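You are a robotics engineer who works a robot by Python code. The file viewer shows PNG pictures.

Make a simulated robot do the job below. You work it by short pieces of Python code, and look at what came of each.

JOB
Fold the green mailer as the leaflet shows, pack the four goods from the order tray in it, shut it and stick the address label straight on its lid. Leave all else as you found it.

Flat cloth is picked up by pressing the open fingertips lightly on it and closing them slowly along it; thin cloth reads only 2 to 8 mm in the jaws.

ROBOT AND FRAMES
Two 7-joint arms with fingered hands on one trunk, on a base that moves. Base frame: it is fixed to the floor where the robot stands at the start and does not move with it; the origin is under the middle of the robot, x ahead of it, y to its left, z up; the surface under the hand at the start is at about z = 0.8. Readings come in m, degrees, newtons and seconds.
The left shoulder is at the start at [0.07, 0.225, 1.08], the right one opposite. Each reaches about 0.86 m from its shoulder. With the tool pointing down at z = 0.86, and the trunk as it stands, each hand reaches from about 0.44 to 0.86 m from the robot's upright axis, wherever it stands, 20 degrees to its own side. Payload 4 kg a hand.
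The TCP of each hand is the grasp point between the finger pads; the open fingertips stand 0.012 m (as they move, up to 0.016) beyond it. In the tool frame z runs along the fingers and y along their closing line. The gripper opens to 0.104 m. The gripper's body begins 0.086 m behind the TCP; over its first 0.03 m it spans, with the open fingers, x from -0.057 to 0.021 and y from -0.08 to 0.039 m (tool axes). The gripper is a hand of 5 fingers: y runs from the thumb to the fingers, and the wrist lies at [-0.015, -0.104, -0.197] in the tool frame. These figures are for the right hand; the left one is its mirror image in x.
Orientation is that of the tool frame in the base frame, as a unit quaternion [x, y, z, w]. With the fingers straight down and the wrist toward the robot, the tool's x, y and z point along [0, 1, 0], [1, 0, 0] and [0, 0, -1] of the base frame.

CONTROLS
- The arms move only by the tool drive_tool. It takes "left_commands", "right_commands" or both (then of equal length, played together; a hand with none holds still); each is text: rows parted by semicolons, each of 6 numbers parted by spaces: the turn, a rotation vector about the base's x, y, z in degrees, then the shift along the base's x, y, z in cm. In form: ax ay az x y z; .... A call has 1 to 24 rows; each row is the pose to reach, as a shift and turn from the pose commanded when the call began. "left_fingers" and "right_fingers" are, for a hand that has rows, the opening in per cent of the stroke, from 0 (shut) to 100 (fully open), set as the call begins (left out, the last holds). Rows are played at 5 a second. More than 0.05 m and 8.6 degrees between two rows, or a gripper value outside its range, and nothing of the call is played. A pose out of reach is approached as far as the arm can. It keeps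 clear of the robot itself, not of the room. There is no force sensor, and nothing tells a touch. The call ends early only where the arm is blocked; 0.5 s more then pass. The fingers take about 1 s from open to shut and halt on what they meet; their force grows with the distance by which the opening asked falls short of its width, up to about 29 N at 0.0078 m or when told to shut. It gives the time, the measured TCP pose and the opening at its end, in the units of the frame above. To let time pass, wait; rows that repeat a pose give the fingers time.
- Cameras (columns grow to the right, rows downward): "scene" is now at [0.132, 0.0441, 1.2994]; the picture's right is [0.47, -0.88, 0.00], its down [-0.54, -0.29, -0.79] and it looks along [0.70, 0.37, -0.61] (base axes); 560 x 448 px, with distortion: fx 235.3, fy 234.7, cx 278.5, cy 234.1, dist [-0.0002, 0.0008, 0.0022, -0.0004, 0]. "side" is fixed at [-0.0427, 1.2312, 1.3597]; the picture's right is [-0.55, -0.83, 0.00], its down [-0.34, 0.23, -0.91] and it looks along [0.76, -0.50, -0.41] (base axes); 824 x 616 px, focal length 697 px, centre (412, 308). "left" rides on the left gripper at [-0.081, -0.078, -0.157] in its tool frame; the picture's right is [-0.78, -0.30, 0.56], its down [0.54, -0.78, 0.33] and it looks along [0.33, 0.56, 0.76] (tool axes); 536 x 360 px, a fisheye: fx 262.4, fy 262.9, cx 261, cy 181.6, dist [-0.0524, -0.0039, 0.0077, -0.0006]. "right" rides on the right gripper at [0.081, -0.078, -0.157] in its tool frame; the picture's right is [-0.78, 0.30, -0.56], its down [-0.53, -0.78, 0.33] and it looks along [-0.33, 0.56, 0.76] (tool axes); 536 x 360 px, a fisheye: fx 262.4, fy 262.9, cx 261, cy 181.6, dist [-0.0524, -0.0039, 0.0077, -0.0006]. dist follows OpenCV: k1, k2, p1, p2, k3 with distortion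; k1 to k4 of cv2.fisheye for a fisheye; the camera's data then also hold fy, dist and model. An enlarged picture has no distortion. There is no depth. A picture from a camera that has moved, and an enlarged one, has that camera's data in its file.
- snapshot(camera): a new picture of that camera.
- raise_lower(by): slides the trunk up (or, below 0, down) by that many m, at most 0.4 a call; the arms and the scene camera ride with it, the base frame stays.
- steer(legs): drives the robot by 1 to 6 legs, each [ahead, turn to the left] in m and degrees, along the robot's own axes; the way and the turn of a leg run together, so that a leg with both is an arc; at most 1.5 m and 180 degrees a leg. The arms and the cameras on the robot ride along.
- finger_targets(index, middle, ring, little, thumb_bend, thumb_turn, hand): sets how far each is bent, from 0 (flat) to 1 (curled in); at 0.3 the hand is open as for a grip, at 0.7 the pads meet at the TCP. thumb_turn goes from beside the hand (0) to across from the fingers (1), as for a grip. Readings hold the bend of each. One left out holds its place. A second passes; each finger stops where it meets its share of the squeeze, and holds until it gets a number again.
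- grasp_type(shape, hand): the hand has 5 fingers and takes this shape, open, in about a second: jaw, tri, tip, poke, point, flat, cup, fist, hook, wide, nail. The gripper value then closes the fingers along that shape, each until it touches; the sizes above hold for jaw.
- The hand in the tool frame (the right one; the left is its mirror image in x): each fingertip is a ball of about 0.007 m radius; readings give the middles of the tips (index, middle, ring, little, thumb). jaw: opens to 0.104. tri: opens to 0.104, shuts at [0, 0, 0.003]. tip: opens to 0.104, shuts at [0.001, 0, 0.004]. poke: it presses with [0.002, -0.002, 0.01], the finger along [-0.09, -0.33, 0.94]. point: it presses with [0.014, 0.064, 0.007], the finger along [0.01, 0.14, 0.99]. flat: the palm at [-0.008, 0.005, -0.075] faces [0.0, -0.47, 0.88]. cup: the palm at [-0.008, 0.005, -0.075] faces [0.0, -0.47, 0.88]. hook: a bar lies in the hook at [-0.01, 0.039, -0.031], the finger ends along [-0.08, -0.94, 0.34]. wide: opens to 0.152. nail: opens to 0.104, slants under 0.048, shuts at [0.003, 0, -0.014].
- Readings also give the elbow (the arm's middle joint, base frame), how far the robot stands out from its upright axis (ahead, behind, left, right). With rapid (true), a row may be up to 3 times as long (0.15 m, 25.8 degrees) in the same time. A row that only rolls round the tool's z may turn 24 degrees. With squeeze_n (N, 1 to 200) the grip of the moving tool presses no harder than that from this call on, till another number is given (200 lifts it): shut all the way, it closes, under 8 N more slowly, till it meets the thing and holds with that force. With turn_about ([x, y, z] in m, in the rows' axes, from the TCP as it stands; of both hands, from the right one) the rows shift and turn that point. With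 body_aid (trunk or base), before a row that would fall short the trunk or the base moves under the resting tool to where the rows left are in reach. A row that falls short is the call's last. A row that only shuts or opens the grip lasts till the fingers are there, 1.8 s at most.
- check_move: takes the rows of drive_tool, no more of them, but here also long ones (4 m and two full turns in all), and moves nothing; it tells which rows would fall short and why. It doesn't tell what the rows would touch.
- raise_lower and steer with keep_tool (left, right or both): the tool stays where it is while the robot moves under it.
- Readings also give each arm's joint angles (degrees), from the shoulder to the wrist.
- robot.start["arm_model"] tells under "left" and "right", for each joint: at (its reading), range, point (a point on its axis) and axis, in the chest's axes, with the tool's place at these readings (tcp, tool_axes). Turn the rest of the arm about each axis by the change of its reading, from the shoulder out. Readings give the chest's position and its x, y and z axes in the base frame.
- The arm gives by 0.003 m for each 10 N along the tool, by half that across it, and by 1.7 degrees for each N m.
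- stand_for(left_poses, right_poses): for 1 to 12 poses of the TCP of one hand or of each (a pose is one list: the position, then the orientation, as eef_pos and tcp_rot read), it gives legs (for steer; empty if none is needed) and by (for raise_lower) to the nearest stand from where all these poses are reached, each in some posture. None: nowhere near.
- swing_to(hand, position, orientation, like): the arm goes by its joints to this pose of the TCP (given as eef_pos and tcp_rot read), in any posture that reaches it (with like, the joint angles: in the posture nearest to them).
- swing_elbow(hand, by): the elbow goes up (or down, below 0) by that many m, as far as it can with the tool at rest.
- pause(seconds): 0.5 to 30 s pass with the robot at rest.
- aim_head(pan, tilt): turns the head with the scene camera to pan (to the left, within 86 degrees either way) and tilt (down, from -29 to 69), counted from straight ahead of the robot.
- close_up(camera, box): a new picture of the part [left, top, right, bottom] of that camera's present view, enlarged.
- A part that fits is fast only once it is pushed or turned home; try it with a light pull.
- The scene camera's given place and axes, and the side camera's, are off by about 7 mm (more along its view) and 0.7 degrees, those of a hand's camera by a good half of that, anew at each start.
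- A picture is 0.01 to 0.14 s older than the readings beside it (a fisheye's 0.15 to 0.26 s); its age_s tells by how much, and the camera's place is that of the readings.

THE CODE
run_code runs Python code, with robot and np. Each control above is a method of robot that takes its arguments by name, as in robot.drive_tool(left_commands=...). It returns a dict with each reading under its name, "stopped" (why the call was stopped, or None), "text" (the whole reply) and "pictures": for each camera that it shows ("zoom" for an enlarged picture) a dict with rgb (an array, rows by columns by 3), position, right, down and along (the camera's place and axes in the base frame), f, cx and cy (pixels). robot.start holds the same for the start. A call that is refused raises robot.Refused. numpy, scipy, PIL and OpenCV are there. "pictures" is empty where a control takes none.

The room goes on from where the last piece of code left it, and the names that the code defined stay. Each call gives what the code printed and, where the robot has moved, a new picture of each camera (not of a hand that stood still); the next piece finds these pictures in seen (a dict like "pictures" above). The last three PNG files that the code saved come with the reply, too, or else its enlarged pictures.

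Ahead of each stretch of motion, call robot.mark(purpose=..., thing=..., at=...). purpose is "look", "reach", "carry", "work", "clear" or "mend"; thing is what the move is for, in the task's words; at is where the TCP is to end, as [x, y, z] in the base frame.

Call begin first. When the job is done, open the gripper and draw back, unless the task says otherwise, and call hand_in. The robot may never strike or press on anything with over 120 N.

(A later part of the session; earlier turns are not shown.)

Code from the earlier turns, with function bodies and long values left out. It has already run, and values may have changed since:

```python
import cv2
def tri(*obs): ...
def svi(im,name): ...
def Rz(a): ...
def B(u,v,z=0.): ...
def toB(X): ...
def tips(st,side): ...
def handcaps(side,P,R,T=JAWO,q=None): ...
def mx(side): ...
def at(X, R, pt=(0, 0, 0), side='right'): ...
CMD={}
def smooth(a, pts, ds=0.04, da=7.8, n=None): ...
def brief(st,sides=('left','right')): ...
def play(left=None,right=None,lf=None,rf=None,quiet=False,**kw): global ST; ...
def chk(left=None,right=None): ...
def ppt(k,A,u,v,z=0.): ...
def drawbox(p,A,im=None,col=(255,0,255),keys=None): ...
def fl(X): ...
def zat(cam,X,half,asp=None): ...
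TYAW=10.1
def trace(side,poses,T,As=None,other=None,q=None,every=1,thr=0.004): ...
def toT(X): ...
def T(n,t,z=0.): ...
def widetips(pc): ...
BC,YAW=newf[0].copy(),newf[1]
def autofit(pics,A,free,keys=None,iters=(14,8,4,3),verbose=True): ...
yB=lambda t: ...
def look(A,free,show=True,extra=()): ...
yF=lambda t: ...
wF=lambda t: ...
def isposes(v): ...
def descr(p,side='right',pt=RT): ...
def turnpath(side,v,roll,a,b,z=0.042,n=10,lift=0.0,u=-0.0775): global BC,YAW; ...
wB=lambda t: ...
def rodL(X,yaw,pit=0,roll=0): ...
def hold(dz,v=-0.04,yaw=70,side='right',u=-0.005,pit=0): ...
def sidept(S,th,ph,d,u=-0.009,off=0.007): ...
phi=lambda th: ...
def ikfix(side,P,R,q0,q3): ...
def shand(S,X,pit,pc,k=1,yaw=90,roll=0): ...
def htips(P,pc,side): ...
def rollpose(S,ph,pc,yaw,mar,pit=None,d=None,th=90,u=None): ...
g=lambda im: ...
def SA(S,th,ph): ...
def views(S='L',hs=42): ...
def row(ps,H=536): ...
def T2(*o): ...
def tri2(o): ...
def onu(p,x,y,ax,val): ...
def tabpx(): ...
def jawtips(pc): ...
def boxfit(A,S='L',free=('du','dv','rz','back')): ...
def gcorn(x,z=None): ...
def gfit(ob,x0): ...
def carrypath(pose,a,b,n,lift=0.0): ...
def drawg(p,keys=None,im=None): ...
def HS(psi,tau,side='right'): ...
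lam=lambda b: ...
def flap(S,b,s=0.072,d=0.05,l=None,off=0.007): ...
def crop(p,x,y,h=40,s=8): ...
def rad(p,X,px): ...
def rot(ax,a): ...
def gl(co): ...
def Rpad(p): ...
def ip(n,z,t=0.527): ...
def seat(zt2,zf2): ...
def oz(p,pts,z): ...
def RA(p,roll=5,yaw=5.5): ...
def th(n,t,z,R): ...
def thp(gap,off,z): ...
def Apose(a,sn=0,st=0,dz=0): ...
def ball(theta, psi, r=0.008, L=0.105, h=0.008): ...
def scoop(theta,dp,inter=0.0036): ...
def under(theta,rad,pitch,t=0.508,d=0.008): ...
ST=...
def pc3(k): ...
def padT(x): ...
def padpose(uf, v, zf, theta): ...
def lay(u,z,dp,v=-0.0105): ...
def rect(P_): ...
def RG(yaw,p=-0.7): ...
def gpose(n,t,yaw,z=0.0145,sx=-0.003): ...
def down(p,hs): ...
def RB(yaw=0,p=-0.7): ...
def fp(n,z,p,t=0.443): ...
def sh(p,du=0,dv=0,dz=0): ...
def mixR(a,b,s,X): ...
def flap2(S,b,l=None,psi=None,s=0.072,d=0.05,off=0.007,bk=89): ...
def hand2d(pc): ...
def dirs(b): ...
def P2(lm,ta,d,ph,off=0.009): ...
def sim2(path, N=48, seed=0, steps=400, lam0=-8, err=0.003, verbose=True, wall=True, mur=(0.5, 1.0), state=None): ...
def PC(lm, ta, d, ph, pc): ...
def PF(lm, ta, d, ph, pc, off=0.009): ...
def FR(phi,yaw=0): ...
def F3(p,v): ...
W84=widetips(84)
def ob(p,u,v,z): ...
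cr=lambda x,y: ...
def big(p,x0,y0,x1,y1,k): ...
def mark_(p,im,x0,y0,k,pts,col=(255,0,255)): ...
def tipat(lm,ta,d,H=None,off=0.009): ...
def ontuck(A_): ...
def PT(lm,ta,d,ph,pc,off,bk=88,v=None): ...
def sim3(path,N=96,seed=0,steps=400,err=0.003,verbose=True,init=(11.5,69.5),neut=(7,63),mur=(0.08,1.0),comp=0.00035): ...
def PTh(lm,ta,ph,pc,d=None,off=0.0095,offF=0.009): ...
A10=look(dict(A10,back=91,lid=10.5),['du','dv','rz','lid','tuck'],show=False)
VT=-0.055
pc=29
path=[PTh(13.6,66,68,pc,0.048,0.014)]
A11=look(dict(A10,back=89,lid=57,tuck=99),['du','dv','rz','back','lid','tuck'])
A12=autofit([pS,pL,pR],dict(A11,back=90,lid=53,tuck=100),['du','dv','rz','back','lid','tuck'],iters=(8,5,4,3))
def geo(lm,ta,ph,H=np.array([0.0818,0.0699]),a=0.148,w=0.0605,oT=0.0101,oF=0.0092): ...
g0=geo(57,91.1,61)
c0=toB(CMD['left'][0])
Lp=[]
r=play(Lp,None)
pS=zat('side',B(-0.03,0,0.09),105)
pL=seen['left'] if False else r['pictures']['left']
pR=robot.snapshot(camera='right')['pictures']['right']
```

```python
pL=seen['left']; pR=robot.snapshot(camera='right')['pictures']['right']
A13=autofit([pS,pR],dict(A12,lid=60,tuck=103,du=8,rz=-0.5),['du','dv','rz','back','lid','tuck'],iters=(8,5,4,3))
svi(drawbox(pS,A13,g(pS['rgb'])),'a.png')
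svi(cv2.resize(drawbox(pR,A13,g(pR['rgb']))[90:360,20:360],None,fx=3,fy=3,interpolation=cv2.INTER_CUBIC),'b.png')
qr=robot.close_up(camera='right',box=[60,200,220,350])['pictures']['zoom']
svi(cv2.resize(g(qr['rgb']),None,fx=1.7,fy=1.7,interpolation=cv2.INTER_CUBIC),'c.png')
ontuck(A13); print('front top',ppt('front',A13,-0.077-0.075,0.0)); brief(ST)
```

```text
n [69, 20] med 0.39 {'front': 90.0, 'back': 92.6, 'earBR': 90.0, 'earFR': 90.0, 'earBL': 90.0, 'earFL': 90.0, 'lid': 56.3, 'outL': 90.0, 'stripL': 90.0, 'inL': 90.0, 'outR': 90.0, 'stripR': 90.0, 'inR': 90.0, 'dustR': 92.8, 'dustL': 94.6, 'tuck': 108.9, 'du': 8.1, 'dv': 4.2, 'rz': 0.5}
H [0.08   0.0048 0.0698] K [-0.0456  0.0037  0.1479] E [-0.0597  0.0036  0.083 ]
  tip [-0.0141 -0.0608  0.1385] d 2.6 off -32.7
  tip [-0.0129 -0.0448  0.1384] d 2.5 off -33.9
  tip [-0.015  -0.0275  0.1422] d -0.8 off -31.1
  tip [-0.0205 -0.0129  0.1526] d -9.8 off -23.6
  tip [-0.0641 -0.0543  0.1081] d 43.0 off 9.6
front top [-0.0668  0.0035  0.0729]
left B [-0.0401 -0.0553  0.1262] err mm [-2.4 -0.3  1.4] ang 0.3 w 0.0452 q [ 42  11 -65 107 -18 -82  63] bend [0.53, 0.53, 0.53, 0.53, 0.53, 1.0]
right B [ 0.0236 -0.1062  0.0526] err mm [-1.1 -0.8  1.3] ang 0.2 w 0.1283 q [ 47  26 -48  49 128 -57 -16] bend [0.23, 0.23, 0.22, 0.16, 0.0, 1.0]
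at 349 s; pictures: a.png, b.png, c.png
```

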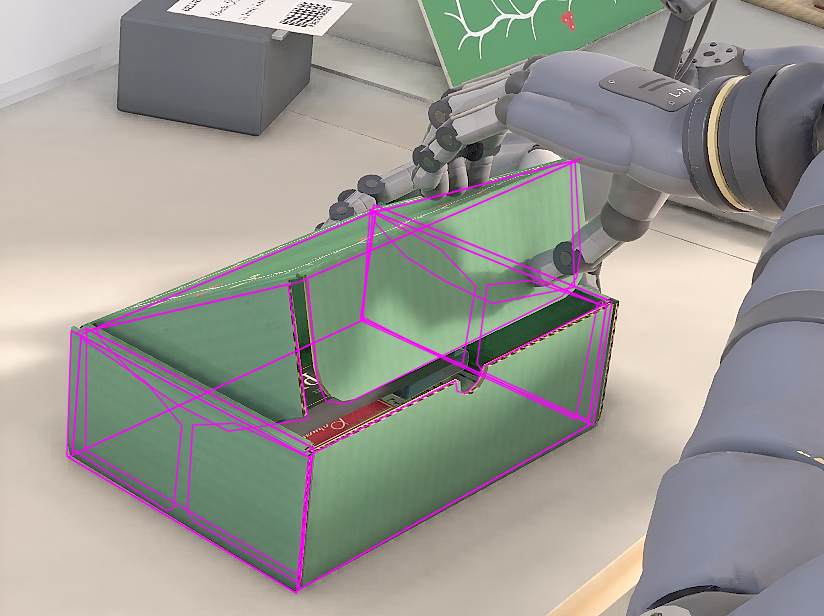

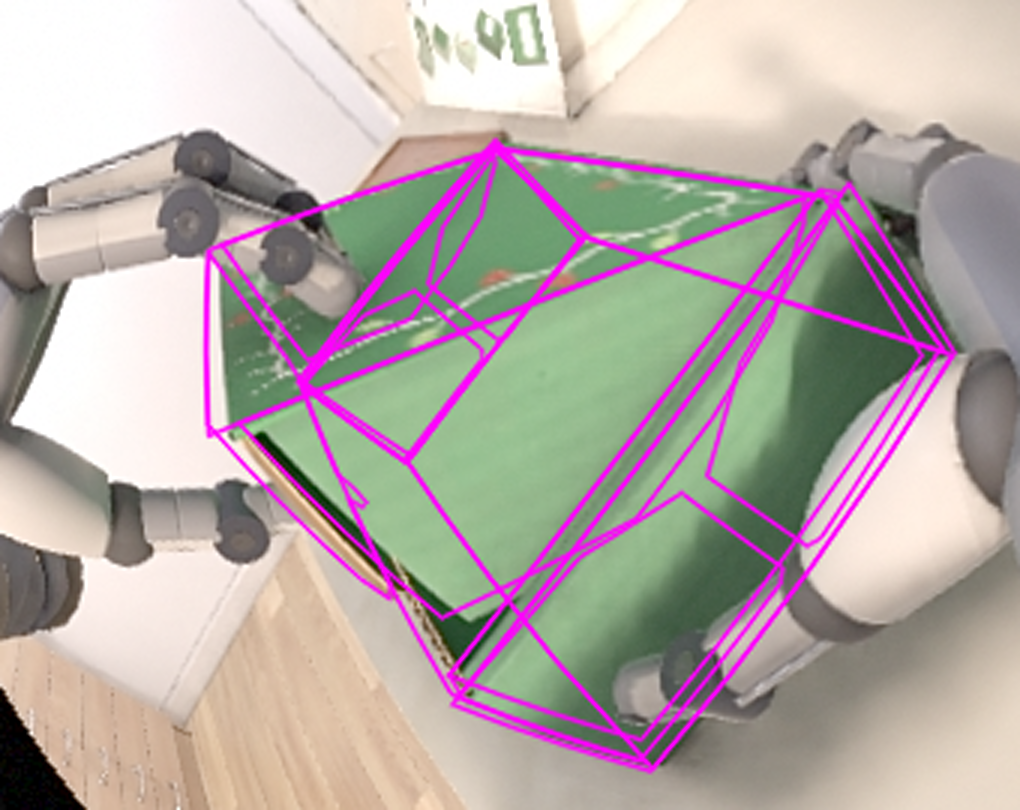

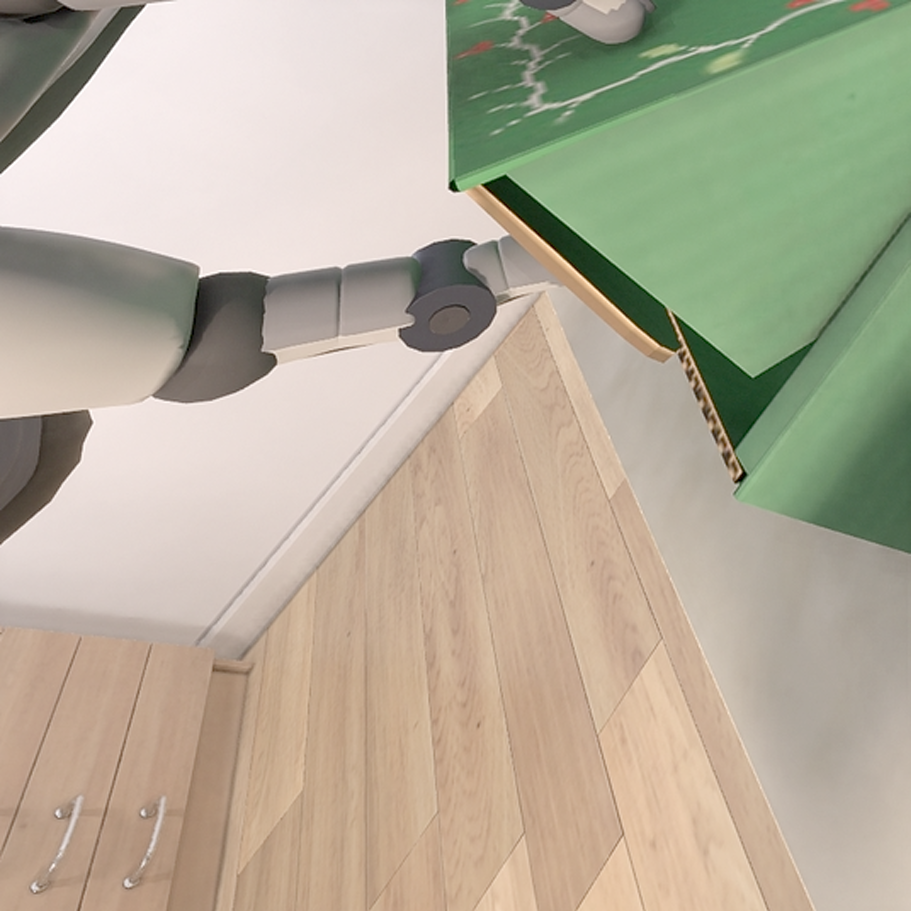

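```python
Hn=np.array([0.080,0.0698])
g0=geo(58.9,108.9,58,H=Hn); print(g0)
c0=toB(CMD['left'][0]); Lp=[]
for a_ in [(61.5,109.3,57),(64.5,109,56),(67.5,107.5,55.5)]:
    G_=geo(*a_,H=Hn); dd=G_[0]-g0[0]+np.array([0.0008,0]); print(a_,G_,dd)
    Lp.append((B(c0[0]+dd[0],VT,c0[2]+dd[1]),FR(a_[2])))
robot.mark(purpose='work',thing='tuck of the green mailer',at=[float(x) for x in Lp[-1][0]])
play(Lp,None)
pS=zat('side',B(-0.03,0,0.09),105); pR=robot.snapshot(camera='right')['pictures']['right']
A14=autofit([pS,pR],dict(A13,lid=65,tuck=106),['du','dv','rz','back','lid','tuck'],iters=(8,5,4,3))
svi(g(pS['rgb']),'a.png'); svi(drawbox(pS,A14,g(pS['rgb'])),'b.png')
ontuck(A14); print('front top',ppt('front',A14,-0.077-0.075,0.0))
```

```text
(array([-0.0412,  0.1245]), np.float64(0.0438461331530611), array([-0.0608,  0.0812]), array([-0.0659,  0.1055]))
(61.5, 109.3, 57) (array([-0.0426,  0.1189]), np.float64(0.04304958570076453), array([-0.0607,  0.0748]), array([-0.0669,  0.0995])) [-0.0006 -0.0056]
(64.5, 109, 56) (array([-0.0443,  0.1128]), np.float64(0.041924428424443175), array([-0.0611,  0.0674]), array([-0.0684,  0.093 ])) [-0.0024 -0.0117]
(67.5, 107.5, 55.5) (array([-0.0465,  0.1071]), np.float64(0.04037093055282112), array([-0.0625,  0.0602]), array([-0.0703,  0.0871])) [-0.0045 -0.0174]
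left B [-0.044  -0.0564  0.1089] err mm [-1.8 -1.4  1.5] ang 0.5 w 0.0463 q [ 39  12 -67 106 -24 -79  66] bend [0.52, 0.53, 0.53, 0.53, 0.51, 1.0]
n [43, 16] med 0.46 {'front': 90.0, 'back': 91.7, 'earBR': 90.0, 'earFR': 90.0, 'earBL': 90.0, 'earFL': 90.0, 'lid': 67.0, 'outL': 90.0, 'stripL': 90.0, 'inL': 90.0, 'outR': 90.0, 'stripR': 90.0, 'inR': 90.0, 'dustR': 92.8, 'dustL': 94.6, 'tuck': 111.5, 'du': 7.8, 'dv': 4.4, 'rz': 0.5}
H [0.081  0.005  0.0697] K [-0.056   0.0038  0.1253] E [-0.0558  0.0038  0.0589]
  tip [-0.0169 -0.0624  0.1231] d 2.4 off -39.1
  tip [-0.0162 -0.0459  0.123 ] d 2.4 off -39.9
  tip [-0.0197 -0.0287  0.1262] d -0.8 off -36.3
  tip [-0.0257 -0.0142  0.1363] d -10.9 off -30.4
  tip [-0.068  -0.0563  0.0888] d 36.5 off 12.1
front top [-0.0671  0.0037  0.0729]
at 350 s; pictures: scene, left, side, a.png, b.png
```

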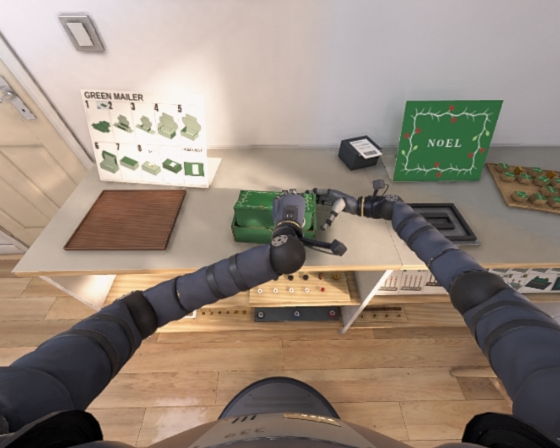

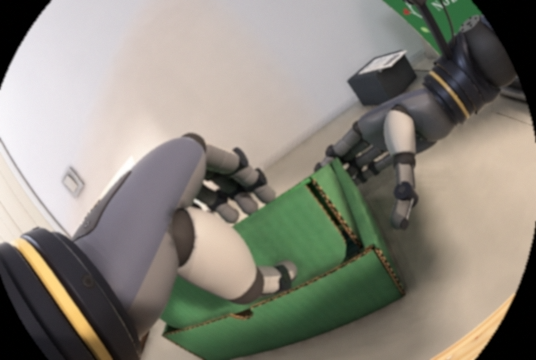

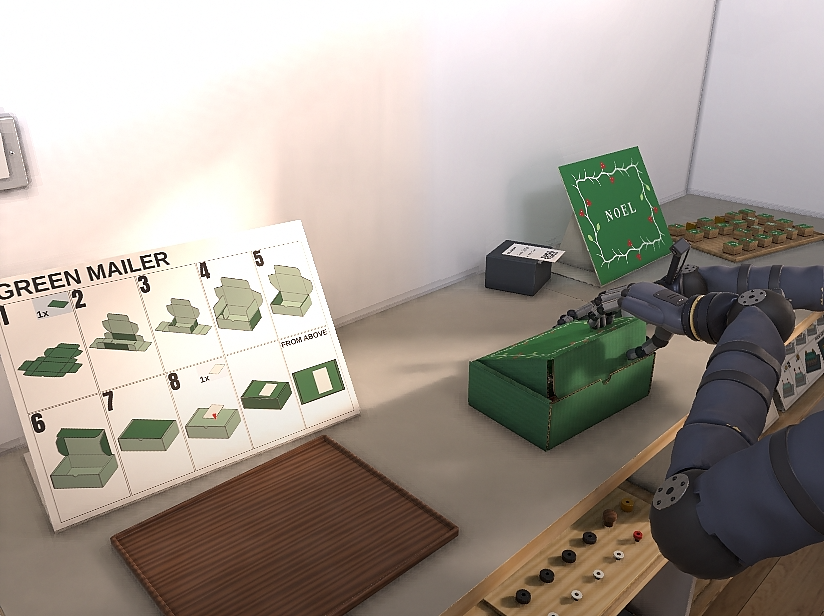

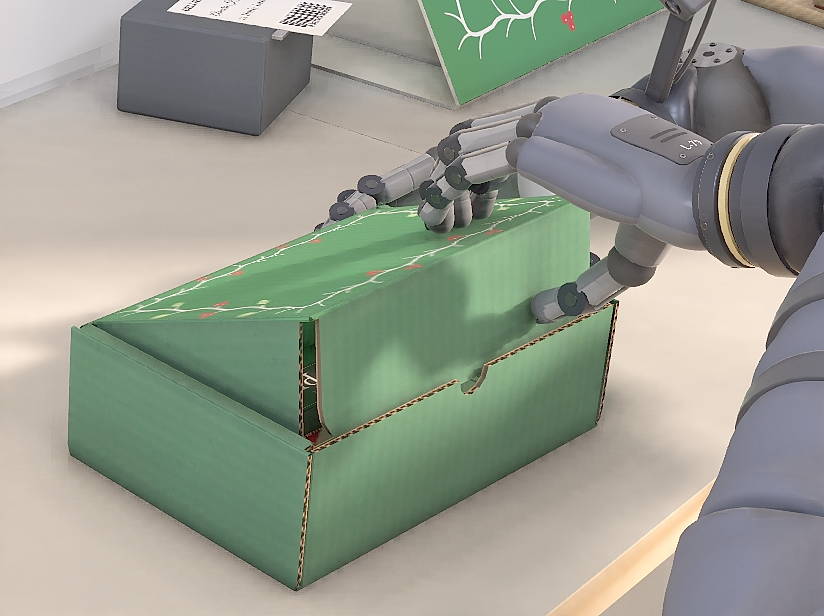

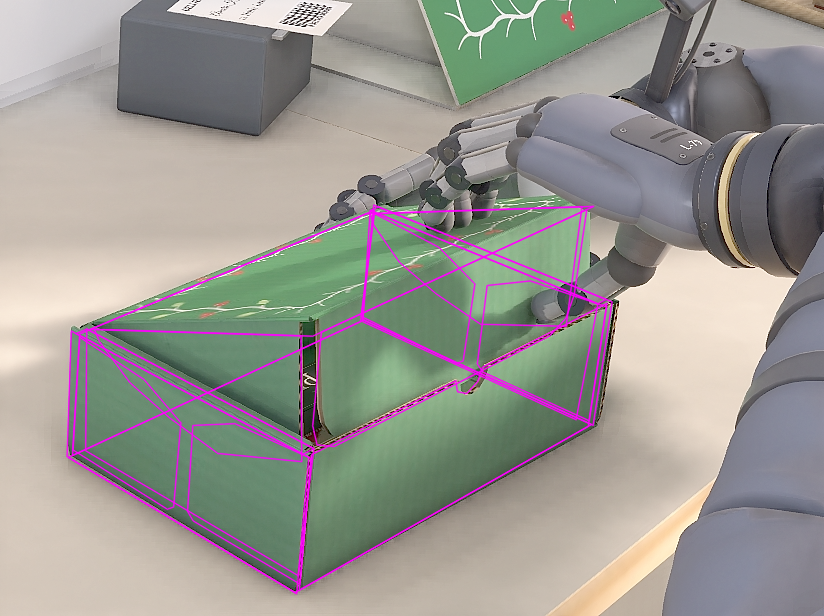

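```python
Hn=np.array([0.081,0.0697])
def onlid(lm,s,ph,push=0.0015):
    t1,n1=dirs(lm); X=Hn+s*t1+(0.0092-push)*n1
    return at(B(X[0],VT+0.011,X[1]),FR(ph),widetips(29)[1],'left')
x=toB(tips(ST,'left')[1])[[0,2]]-Hn; lam_now=90-np.degrees(np.arctan2(x[1],-x[0]))+np.degrees(np.arcsin(0.0092/np.linalg.norm(x))); print(lam_now,np.linalg.norm(x))
print(toB(onlid(lam_now,0.1103,55.5)[0]),toB(CMD['left'][0]))
Lp=[onlid(68.5,0.111,63),onlid(72,0.111,70),onlid(76,0.111,74)]
for p in Lp: print(toB(p[0]),toB(p[0]+p[1]@mx(widetips(29)[4])))
robot.mark(purpose='work',thing='lid of the green mailer',at=[float(x) for x in Lp[-1][0]])
play(Lp,None)
pS=zat('side',B(-0.03,0,0.09),105); svi(g(pS['rgb']),'a.png')
```

```text
65.99530714786836 0.1108311276999384
[-0.0431 -0.055   0.1089] [-0.0422 -0.055   0.1074]
Traceback (most recent call last):
  File "code269", line 9, in <module>
    for p in Lp: print(toB(p[0]),toB(p[0]+p[1]@mx(widetips(29)[4])))
                                               ~~^^^^^^^^^^^^^^^^^
  File "code14", line 8, in mx
    def mx(side): return np.array([1 if side=='right' else -1,1,1.])
                                        ^^^^^^^^^^^^^
ValueError: The truth value of an array with more than one element is ambiguous. Use a.any() or a.all()
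at 350 s; pictures: none, as the robot has not moved
```

```python
Lp=[onlid(68.5,0.111,63,0.0025),onlid(72,0.111,70,0.002),onlid(76,0.111,74,0.002)]
for p in Lp: print(toB(p[0]),toB(p[0]+p[1]@(mx('left')*widetips(29)[4])))
robot.mark(purpose='work',thing='lid of the green mailer',at=[float(x) for x in Lp[-1][0]])
play(Lp,None)
pS=zat('side',B(-0.03,0,0.09),105); svi(g(pS['rgb']),'a.png')
x=toB(tips(ST,'left')[1])[[0,2]]-Hn; print(90-np.degrees(np.arctan2(x[1],-x[0]))+np.degrees(np.arcsin(0.0092/np.linalg.norm(x))))
```

```text
[-0.0477 -0.055   0.1074] [-0.0731 -0.055   0.0911]
[-0.0512 -0.055   0.1051] [-0.0783 -0.055   0.092 ]
[-0.0541 -0.055   0.0998] [-0.0821 -0.055   0.0886]
left B [-0.0542 -0.0545  0.0994] err mm [-0.1  0.5 -0.4] ang 0.6 w 0.0396 q [ 43   8 -60 104  -3 -89  57] bend [0.55, 0.53, 0.55, 0.56, 0.56, 1.0]
76.48057937941707
at 352 s; pictures: scene, left, side, a.png
```

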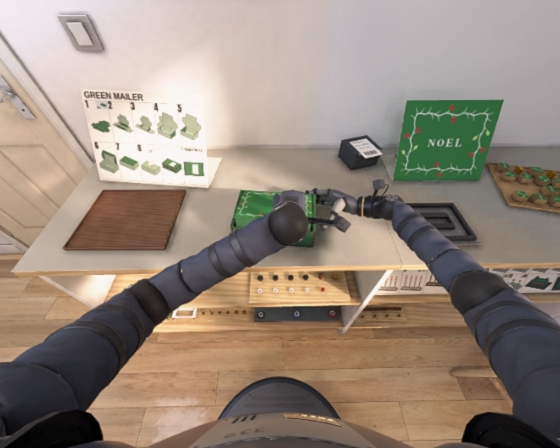

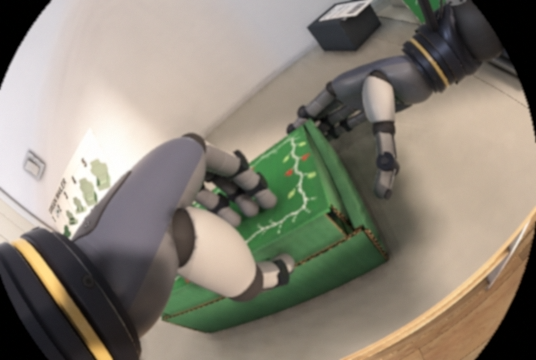

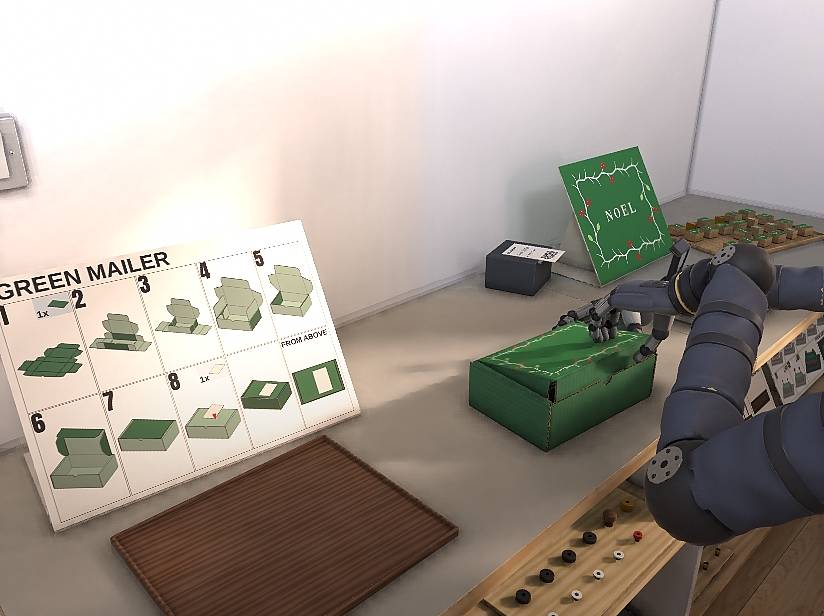

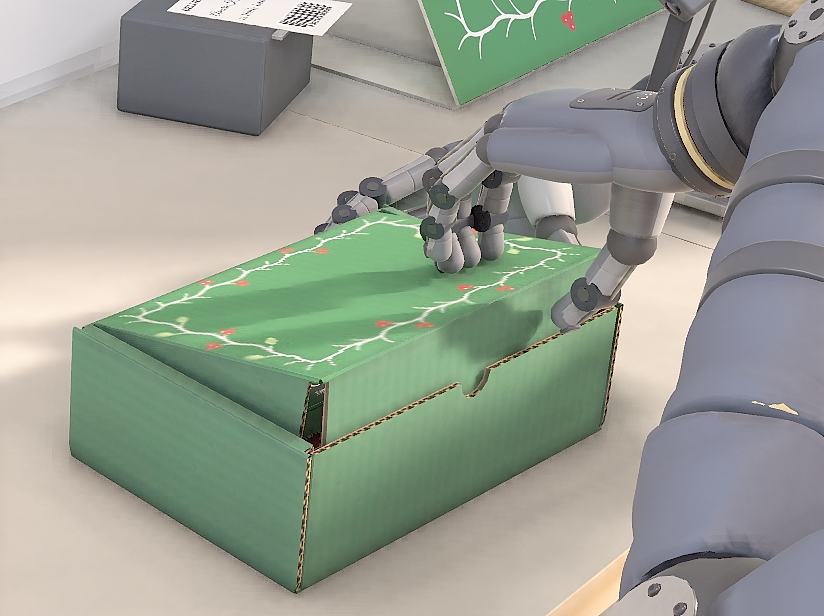

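```python
def onlid(lm,s,ph,push=0.0015,pc=36):
    t1,n1=dirs(lm); X=Hn+s*t1+(0.0092-push)*n1
    return at(B(X[0],VT+0.011,X[1]),FR(ph),widetips(pc)[1],'left')
Lp=[onlid(81.5,0.112,76,0.002),onlid(86.5,0.113,78,0.002),onlid(90,0.113,78,0.003)]
for p in Lp: print(toB(p[0]),toB(p[0]+p[1]@(mx('left')*widetips(36)[4])))
robot.mark(purpose='work',thing='lid of the green mailer',at=[float(x) for x in Lp[-1][0]])
play(Lp,None,lf=36)
pS=zat('side',B(-0.0,0,0.06),100); svi(g(pS['rgb']),'a.png')
x=toB(tips(ST,'left')[1])[[0,2]]-Hn; print(90-np.degrees(np.arctan2(x[1],-x[0]))+np.degrees(np.arcsin(0.0092/np.linalg.norm(x))))
print(np.array([toB(x) for x in tips(ST,'left')]).round(4))
```

```text
[-0.0631 -0.055   0.0894] [-0.0967 -0.055   0.078 ]
[-0.0659 -0.055   0.081 ] [-0.0999 -0.055   0.0708]
[-0.0665 -0.055   0.0732] [-0.1005 -0.055   0.0629]
left B [-0.0665 -0.056   0.0743] err mm [ 0.1 -1.   1.1] ang 0.6 w 0.0565 q [ 41   9 -60 104  -2 -89  57] bend [0.49, 0.46, 0.49, 0.49, 0.48, 1.0]
90.19190485671112
[[-0.0329 -0.0621  0.0784]
 [-0.0289 -0.0452  0.0785]
 [-0.032  -0.028   0.0812]
 [-0.0327 -0.0141  0.0937]
 [-0.1002 -0.056   0.0641]]
at 353 s; pictures: scene, left, side, a.png
```

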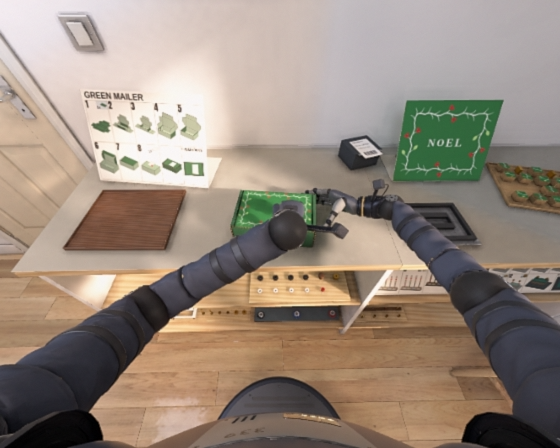

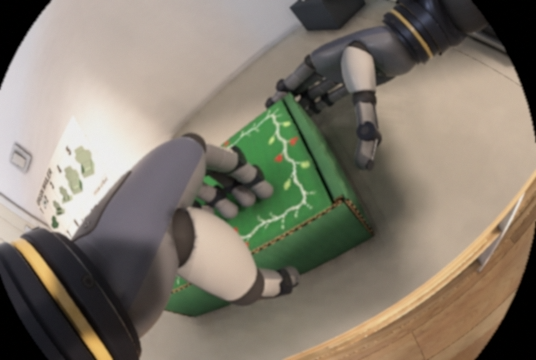

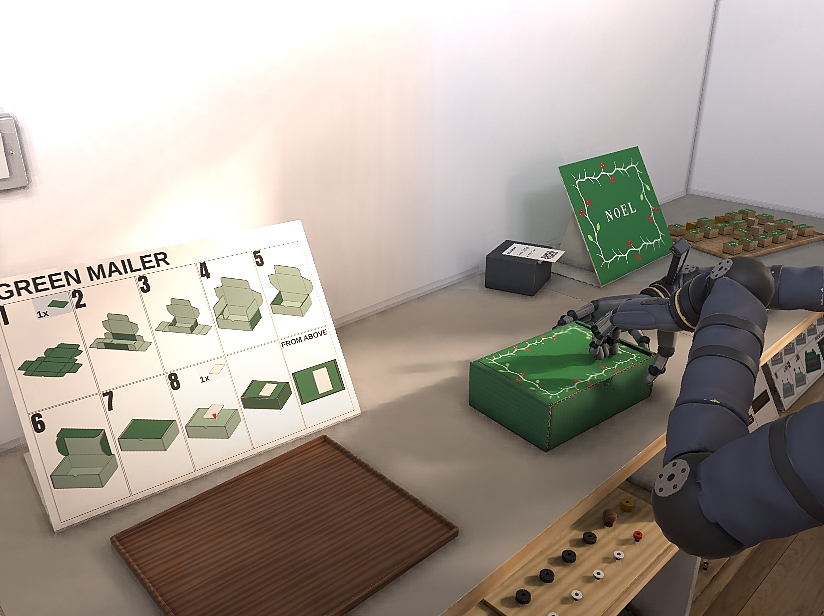

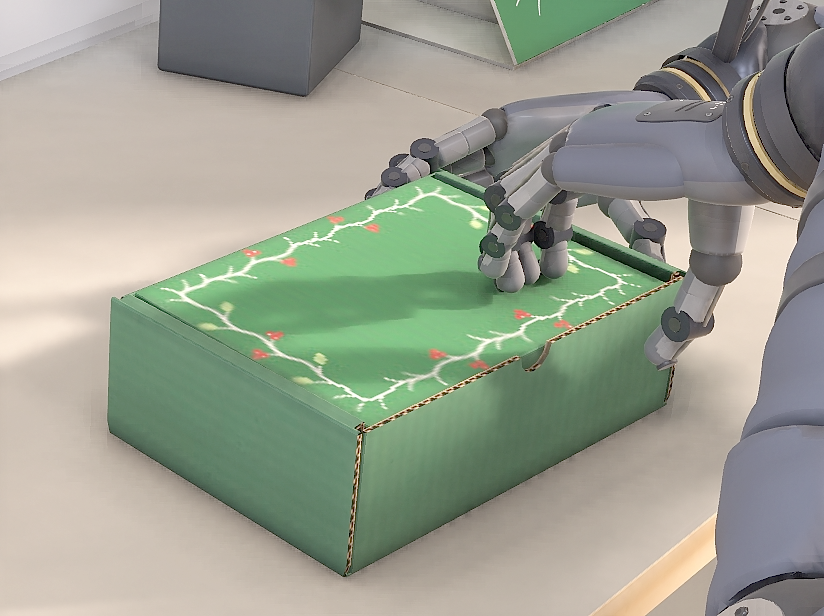

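```python
Xd=T(0.52,-0.33,0.06)
d1=zat('scene',Xd,46); d2=zat('side',Xd,68)
svi(cv2.resize(g(d1['rgb']),None,fx=1.8,fy=1.8,interpolation=cv2.INTER_CUBIC),'a.png'); svi(g(d2['rgb']),'b.png')
d3=robot.close_up(camera='side',box=[175,340,355,460])['pictures']['zoom']
svi(cv2.resize(d3['rgb'],None,fx=1.5,fy=1.5,interpolation=cv2.INTER_CUBIC),'c.png')
print(d1['rgb'].shape,d2['rgb'].shape)
```

```text
(445, 560, 3) (616, 824, 3)
at 353 s; pictures: a.png, b.png, c.png
```

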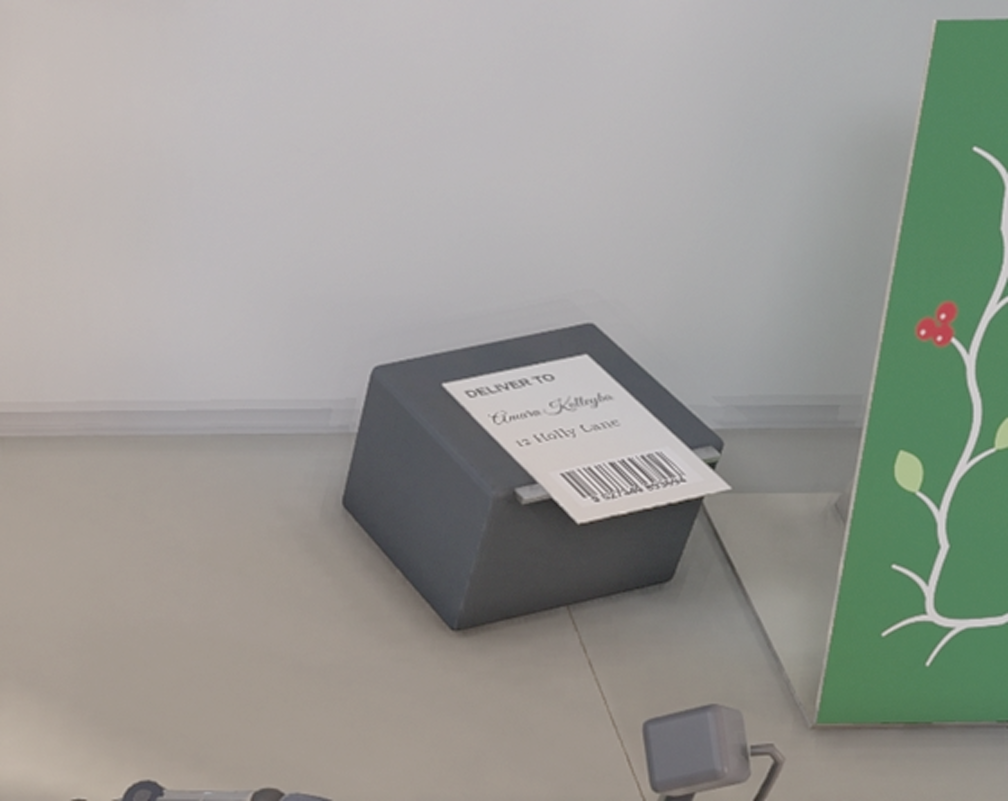

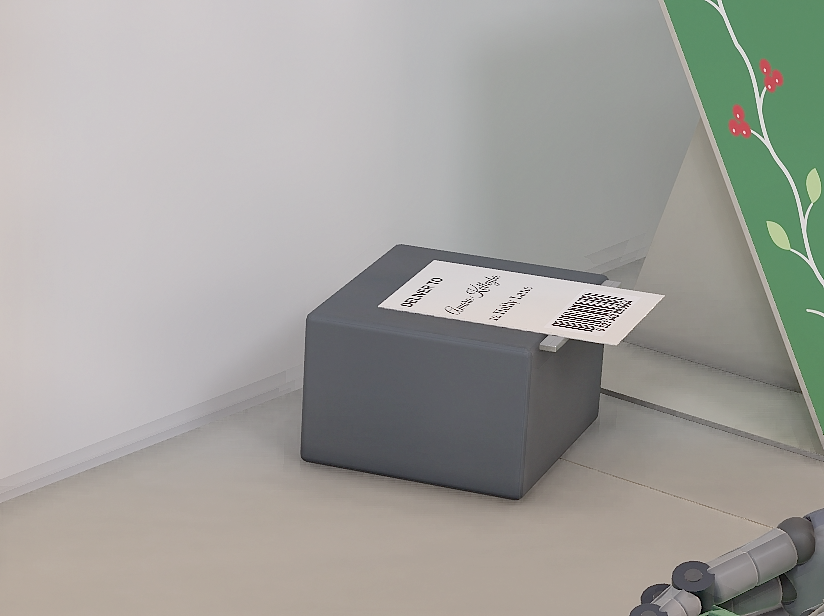

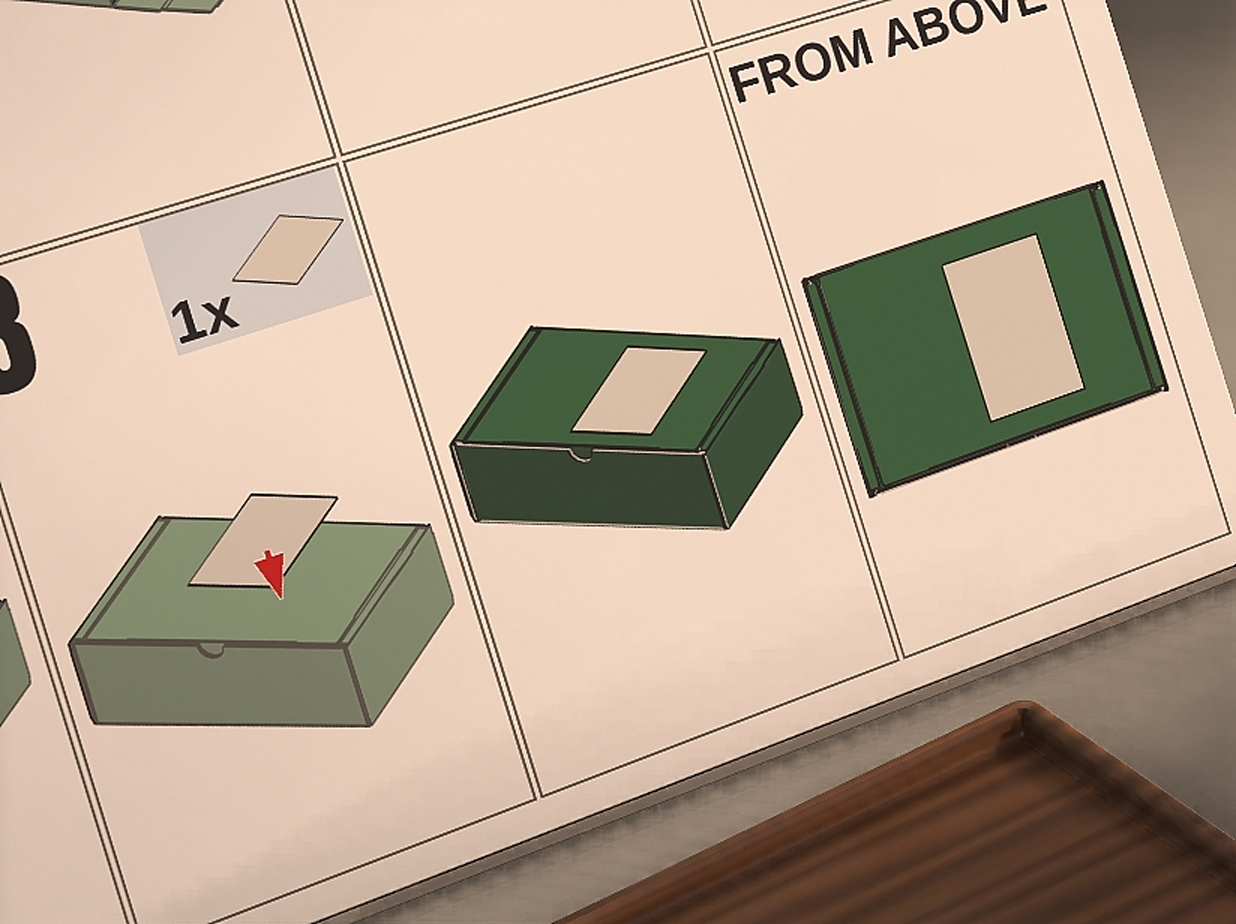

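```python
k=1.8
P1={'FL':(443,383),'FR':(587,354),'NR':(731,489),'NL':(578,523),'dFL':(372,367),'dNLb':(457,630),'dNRb':(671,581),'dFLb':(343,504),'lipL':(520,496),'card':(814,724)}
P2_={'FL':(378,307),'FR':(434,260),'NR':(665,295),'NL':(617,345),'dFL':(307,318),'dNLb':(520,499),'dNRb':(599,420),'dFLb':(301,459),'lipL':(555,348)}
LB={}
for nm in P2_:
    u,v=P1[nm]; X,e=tri((d1,(u+0.5)/k-0.5,(v+0.5)/k-0.5),(d2,*P2_[nm])); LB[nm]=X; print(nm,toT(X).round(4),e.round(4))
for a_,b_ in [('FL','FR'),('NL','NR'),('FL','NL'),('FR','NR')]:
    dd=toT(LB[b_])-toT(LB[a_]); print(a_,b_,np.linalg.norm(dd).round(4),np.degrees(np.arctan2(dd[1],dd[0])).round(1))
print('card',oz(d1,[(814/k,724/k)],-0.003))
# leaflet top view
src=np.float32([[803,279],[1103,181],[1168,389],[870,497]]); dst=np.float32([[0.0785,0.1195],[0.0785,-0.1195],[-0.0785,-0.1195],[-0.0785,0.1195]])
Hm=cv2.getPerspectiveTransform(src,dst); lab=cv2.perspectiveTransform(np.float32([[[942,265],[1036,234],[1085,388],[991,422]]]),Hm)[0]
print(lab.round(4),lab.mean(0))
```

```text
FL [ 0.516  -0.2967  0.0727] [0.0008 0.0008]
FR [ 0.5401 -0.3689  0.0727] [0.0005 0.0005]
NR [ 0.4309 -0.4042  0.0729] [0.0002 0.0002]
NL [ 0.4067 -0.3318  0.073 ] [0.0004 0.0004]
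dFL [ 0.5349 -0.2682  0.0698] [0.0009 0.0009]
dNLb [ 0.4338 -0.3042 -0.0019] [0.0007 0.0007]
dNRb [ 0.4682 -0.4129 -0.0019] [0.0013 0.0013]
dFLb [ 0.5354 -0.2692 -0.002 ] [0.0002 0.0002]
lipL [ 0.4263 -0.3117  0.0724] [0.0012 0.0012]
FL FR 0.0761 -71.6
NL NR 0.0764 -71.5
FL NL 0.1148 -162.2
FR NR 0.1147 -162.1
card [[ 0.3665 -0.4492 -0.003 ]]
[[ 0.0575  0.0184]
 [ 0.0574 -0.0571]
 [-0.0577 -0.0578]
 [-0.058   0.0182]] [-0.0002 -0.0196]
at 353 s; pictures: none, as the robot has not moved
```

```python
e1=zat('scene',T(0.24,-0.52,0.03),70); e2=zat('side',T(0.26,-0.5,0.08),125)
svi(cv2.resize(g(e1['rgb']),None,fx=1.6,fy=1.6,interpolation=cv2.INTER_CUBIC),'a.png'); svi(g(e2['rgb']),'b.png')
sc_=seen['scene']
print('card BL,BR',oz(sc_,[(394,180),(482,180)],-0.003))
X,e=tri((sc_,406,100),(seen['side'],558,167)); print('card TL',toT(X),e)
```

```text
card BL,BR [[ 0.3677 -0.4575 -0.003 ]
 [ 0.3621 -0.7933 -0.003 ]]
card TL [ 0.5206 -0.4625  0.2203] [0.0014 0.0014]
at 353 s; pictures: a.png, b.png
```

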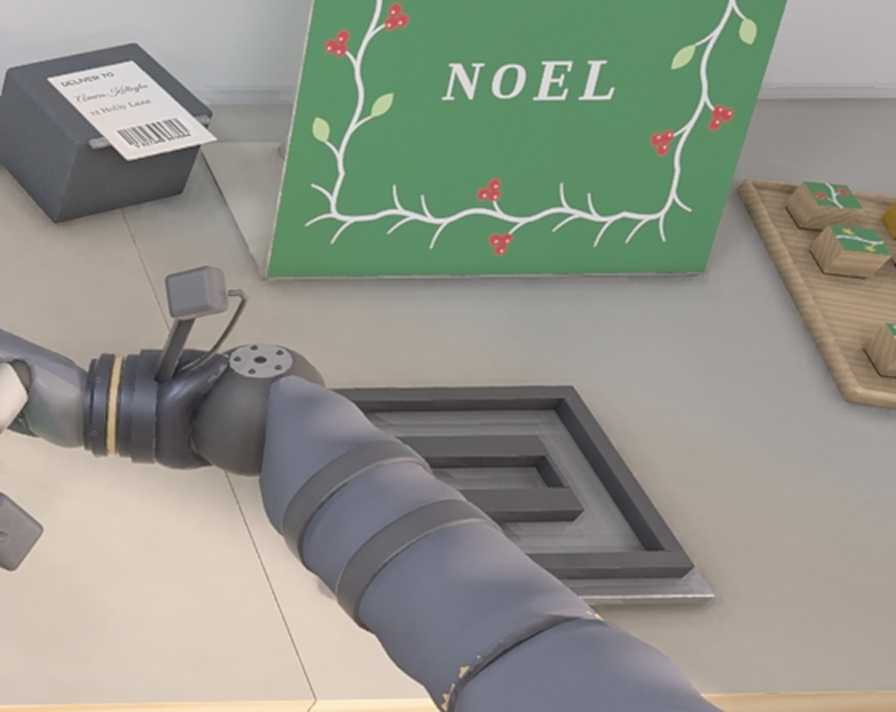

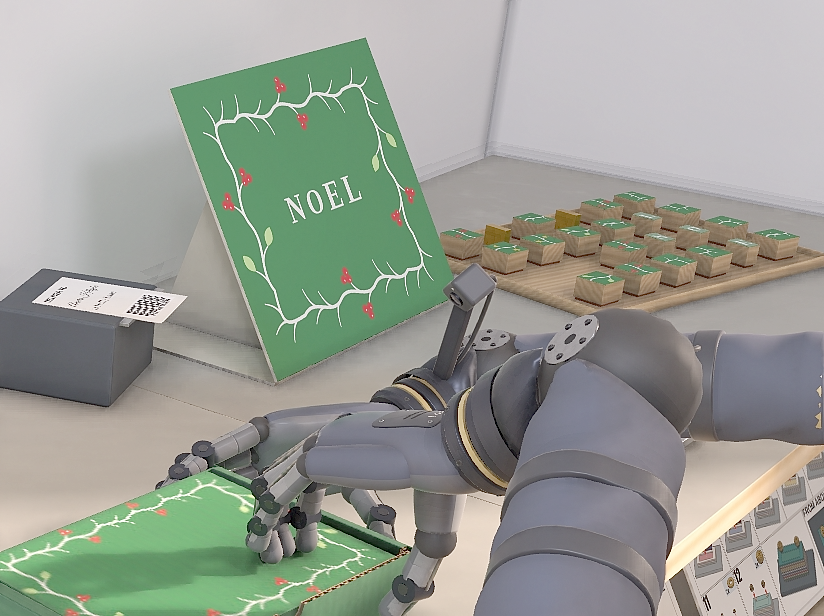

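```python
LY=17.9
la=Rz(TYAW+LY)@np.array([1.,0,0]); ll=Rz(TYAW+LY)@np.array([0,1.,0])
Lnear=(LB['NL']+LB['NR'])/2
def RL(phi,dy=0): return FR(phi,TYAW+LY-YAW+dy)
hdg=np.array(ST['chest_axes'][0]) if 'chest_axes' in ST else None
print([k for k in ST.keys()])
print(YAW,TYAW)
hd_=Rz(8.8)@np.array([1.,0,0])
Pp=Lnear+0.012*la+0.007*ll
pinch=at(Pp,RL(30),(0,0,0.0035),'right')
pre=(pinch[0]-0.055*la+[0,0,0.006],pinch[1]); ps0=(pre[0]-0.12*hd_,pre[1])
print(toT(pinch[0]),toT(ps0[0]),toB(ps0[0]))
R1=CMD['right']; a1=sh(R1,0.012,-0.035,0.008)
Rp=[sh(R1,0.006,-0.015,0.003)]+smooth(sh(R1,0.006,-0.015,0.003),[mixR(R1,ps0,0.08,B(0.04,-0.16,0.075)),mixR(R1,ps0,0.45,B(0.075,-0.245,0.11)),mixR(R1,ps0,0.8,B(0.125,-0.325,0.105)),ps0])
L1=CMD['left']; Lw=(B(-0.13,0.155,0.165),FR(76,-52))
Lp=smooth(L1,[(L1[0]+[0,0,0.03],L1[1]),mixR(L1,Lw,0.35,B(-0.085,0.01,0.14)),Lw],n=len(Rp))
Ac=dict(A14,lid=88.5,tuck=90)
print(len(Rp)); trace('right',Rp,widetips(60),Ac,thr=0.03); trace('left',Lp,widetips(36),Ac,thr=0.01,every=3)
for r_ in Rp[::2]:
    c2=handcaps('right',r_[0],r_[1],widetips(50)); lo=min(c2,key=lambda c:min(c[1][2],c[2][2])-c[3]); print(toT(r_[0]).round(3),'wrist',toT(c2[0][1]).round(3),lo[0],round(min(lo[1][2],lo[2][2])-lo[3]-0.8,3))
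chk(Lp,Rp)
```

```text
['stopped', 'text', 'clock', 'left_eef_pos', 'left_tcp_rot', 'left_width', 'left_shape', 'left_bend', 'left_fingertips', 'left_joint angles', 'left_elbow', 'right_eef_pos', 'right_tcp_rot', 'right_width', 'right_shape', 'right_bend', 'right_fingertips', 'right_joint angles', 'right_elbow', "left joints allow a turn about the tool's z of", 'trunk travel left (down, up)', 'robot x, y, heading', 'stands out', 'chest position', 'chest axes', 'head pan, tilt', 'pictures']
4.800000000000001 10.1
[ 0.4252 -0.3586  0.0747] [ 0.2529 -0.3727  0.0807] [ 0.14   -0.3601  0.0807]
13
0 [ 48  27 -48  46 129 -59 -17]   {'floor': ('f3b', 17.6), 'back': ('f0b', -8.0), 'lid': ('f0b', -2.1), 'earFR': ('thb', 18.2), 'earBR': ('f1b', -6.9), 'dustR': ('f0b', -5.2), 'outR': ('f2b', -8.0), 'stripR': ('f0b', -2.9), 'inR': ('f0b', -7.7), 'table': ('f3b', 15.1)}
1 [ 47  32 -46  53 127 -56 -18]   {'back': ('f0b', 11.8), 'lid': ('f0b', 18.5), 'earBR': ('f0b', 11.4), 'dustR': ('f0b', 18.0), 'outR': ('f0b', 7.1), 'stripR': ('f0b', 8.2), 'inR': ('f0b', 14.3)}
2 [ 46  36 -45  59 126 -51 -20]   {}
3 [ 44  39 -43  63 124 -46 -22]   {}
4 [ 42  42 -42  67 123 -41 -25]   {}
5 [ 40  44 -39  70 121 -37 -29]   {}
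6 [ 38  45 -36  71 120 -33 -34]   {}
7 [ 36  44 -33  72 120 -30 -41]   {}
8 [ 33  42 -28  71 120 -28 -50]   {}
9 [ 30  39 -21  69 121 -27 -61]   {}
10 [ 28  35 -14  67 122 -28 -74]   {}
11 [ 27  30  -6  63 124 -30 -88]   {}
12 [  27   24    2   58  126  -34 -104]   {'table': ('thb', 27.1)}
0 [ 42   8 -58 105   1 -92  56]   {}
3 [ 43  20 -52 116  15 -86  44]   {}
6 [ 42  33 -45 122  33 -76  31]   {}
9 [ 39  47 -39 122  56 -64  12]   {}
12 [ 36  57 -32 118  82 -60 -14]   {}
[ 0.166 -0.124  0.054] wrist [ 0.128 -0.337  0.108] f3b 0.015
[ 0.178 -0.182  0.082] wrist [ 0.107 -0.382  0.15 ] f3b 0.055
[ 0.19  -0.223  0.098] wrist [ 0.084 -0.405  0.172] thb 0.076
[ 0.205 -0.263  0.107] wrist [ 0.065 -0.422  0.178] thb 0.076
[ 0.225 -0.304  0.107] wrist [ 0.055 -0.437  0.165] thb 0.07
[ 0.242 -0.341  0.099] wrist [ 0.05  -0.448  0.136] thb 0.056
[ 0.253 -0.373  0.081] wrist [ 0.046 -0.455  0.089] thb 0.034
every row is in reach
left fingertips at the last pose, as now bent (base frame): [[0.465, 0.638, 0.973], [0.48, 0.647, 0.973], [0.49, 0.661, 0.976], [0.5, 0.671, 0.988], [0.424, 0.691, 0.956]]
right fingertips at the last pose, as now bent (base frame): [[0.783, 0.197, 0.947], [0.792, 0.182, 0.947], [0.797, 0.167, 0.95], [0.788, 0.144, 0.956], [0.723, 0.158, 0.825]]
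at 353 s; pictures: scene, side
```

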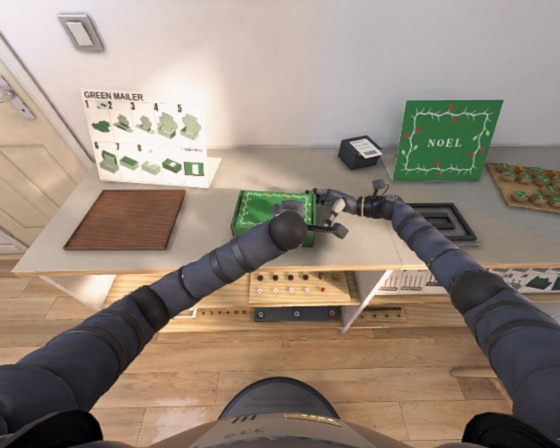

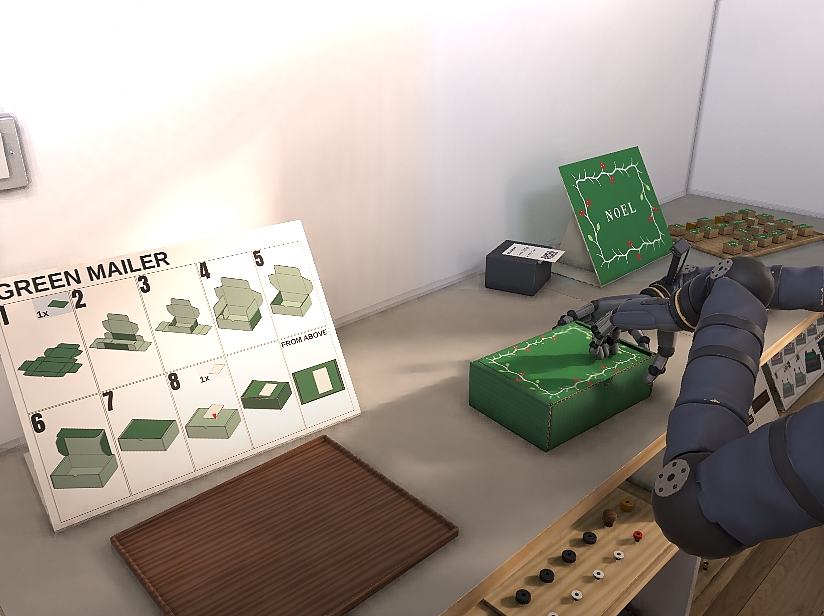

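```python
Rp1=[sh(R1,0.006,-0.014,0.003),mixR(R1,ps0,0.04,B(0.038,-0.148,0.066)),mixR(R1,ps0,0.11,B(0.046,-0.18,0.082))]
Lp1=[(L1[0]+[0,0,0.012],L1[1]),mixR(L1,Lw,0.04,B(-0.07,-0.05,0.112)),mixR(L1,Lw,0.16,B(-0.078,-0.025,0.135))]
trace('right',Rp1,W84,Ac,thr=0.02)
robot.mark(purpose='clear',thing='lid of the green mailer',at=[float(x) for x in Lp1[-1][0]])
play(Lp1,Rp1)
pS=zat('side',B(-0.0,0,0.06),100); svi(g(pS['rgb']),'a.png')
```

```text
0 [ 48  27 -48  46 129 -59 -17]   {'back': ('f0b', 2.4), 'lid': ('f0b', 6.5), 'earBR': ('f0b', 7.2), 'dustR': ('f0b', 9.6), 'outR': ('f0b', 4.7), 'stripR': ('f0b', 7.7), 'inR': ('f0b', 6.9), 'table': ('f3b', 16.0)}
1 [ 48  30 -47  49 128 -59 -18]   {'back': ('f0b', 13.7), 'lid': ('f0b', 19.2), 'earBR': ('f0b', 14.7), 'outR': ('f0b', 10.0), 'stripR': ('f0b', 13.6), 'inR': ('f0b', 16.7)}
2 [ 47  35 -45  54 127 -56 -19]   {}
left B [-0.0792 -0.0253  0.135 ] err mm [-1.2 -0.3 -0. ] ang 0.2 w 0.055 q [ 44  15 -54 114  10 -92  48] bend [0.49, 0.49, 0.49, 0.49, 0.48, 1.0]
right B [ 0.0461 -0.1786  0.084 ] err mm [0.1 1.4 2. ] ang 0.4 w 0.1287 q [ 47  34 -44  54 127 -57 -19] bend [0.24, 0.23, 0.22, 0.16, 0.0, 1.0]
at 354 s; pictures: scene, right, left, side, a.png
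```

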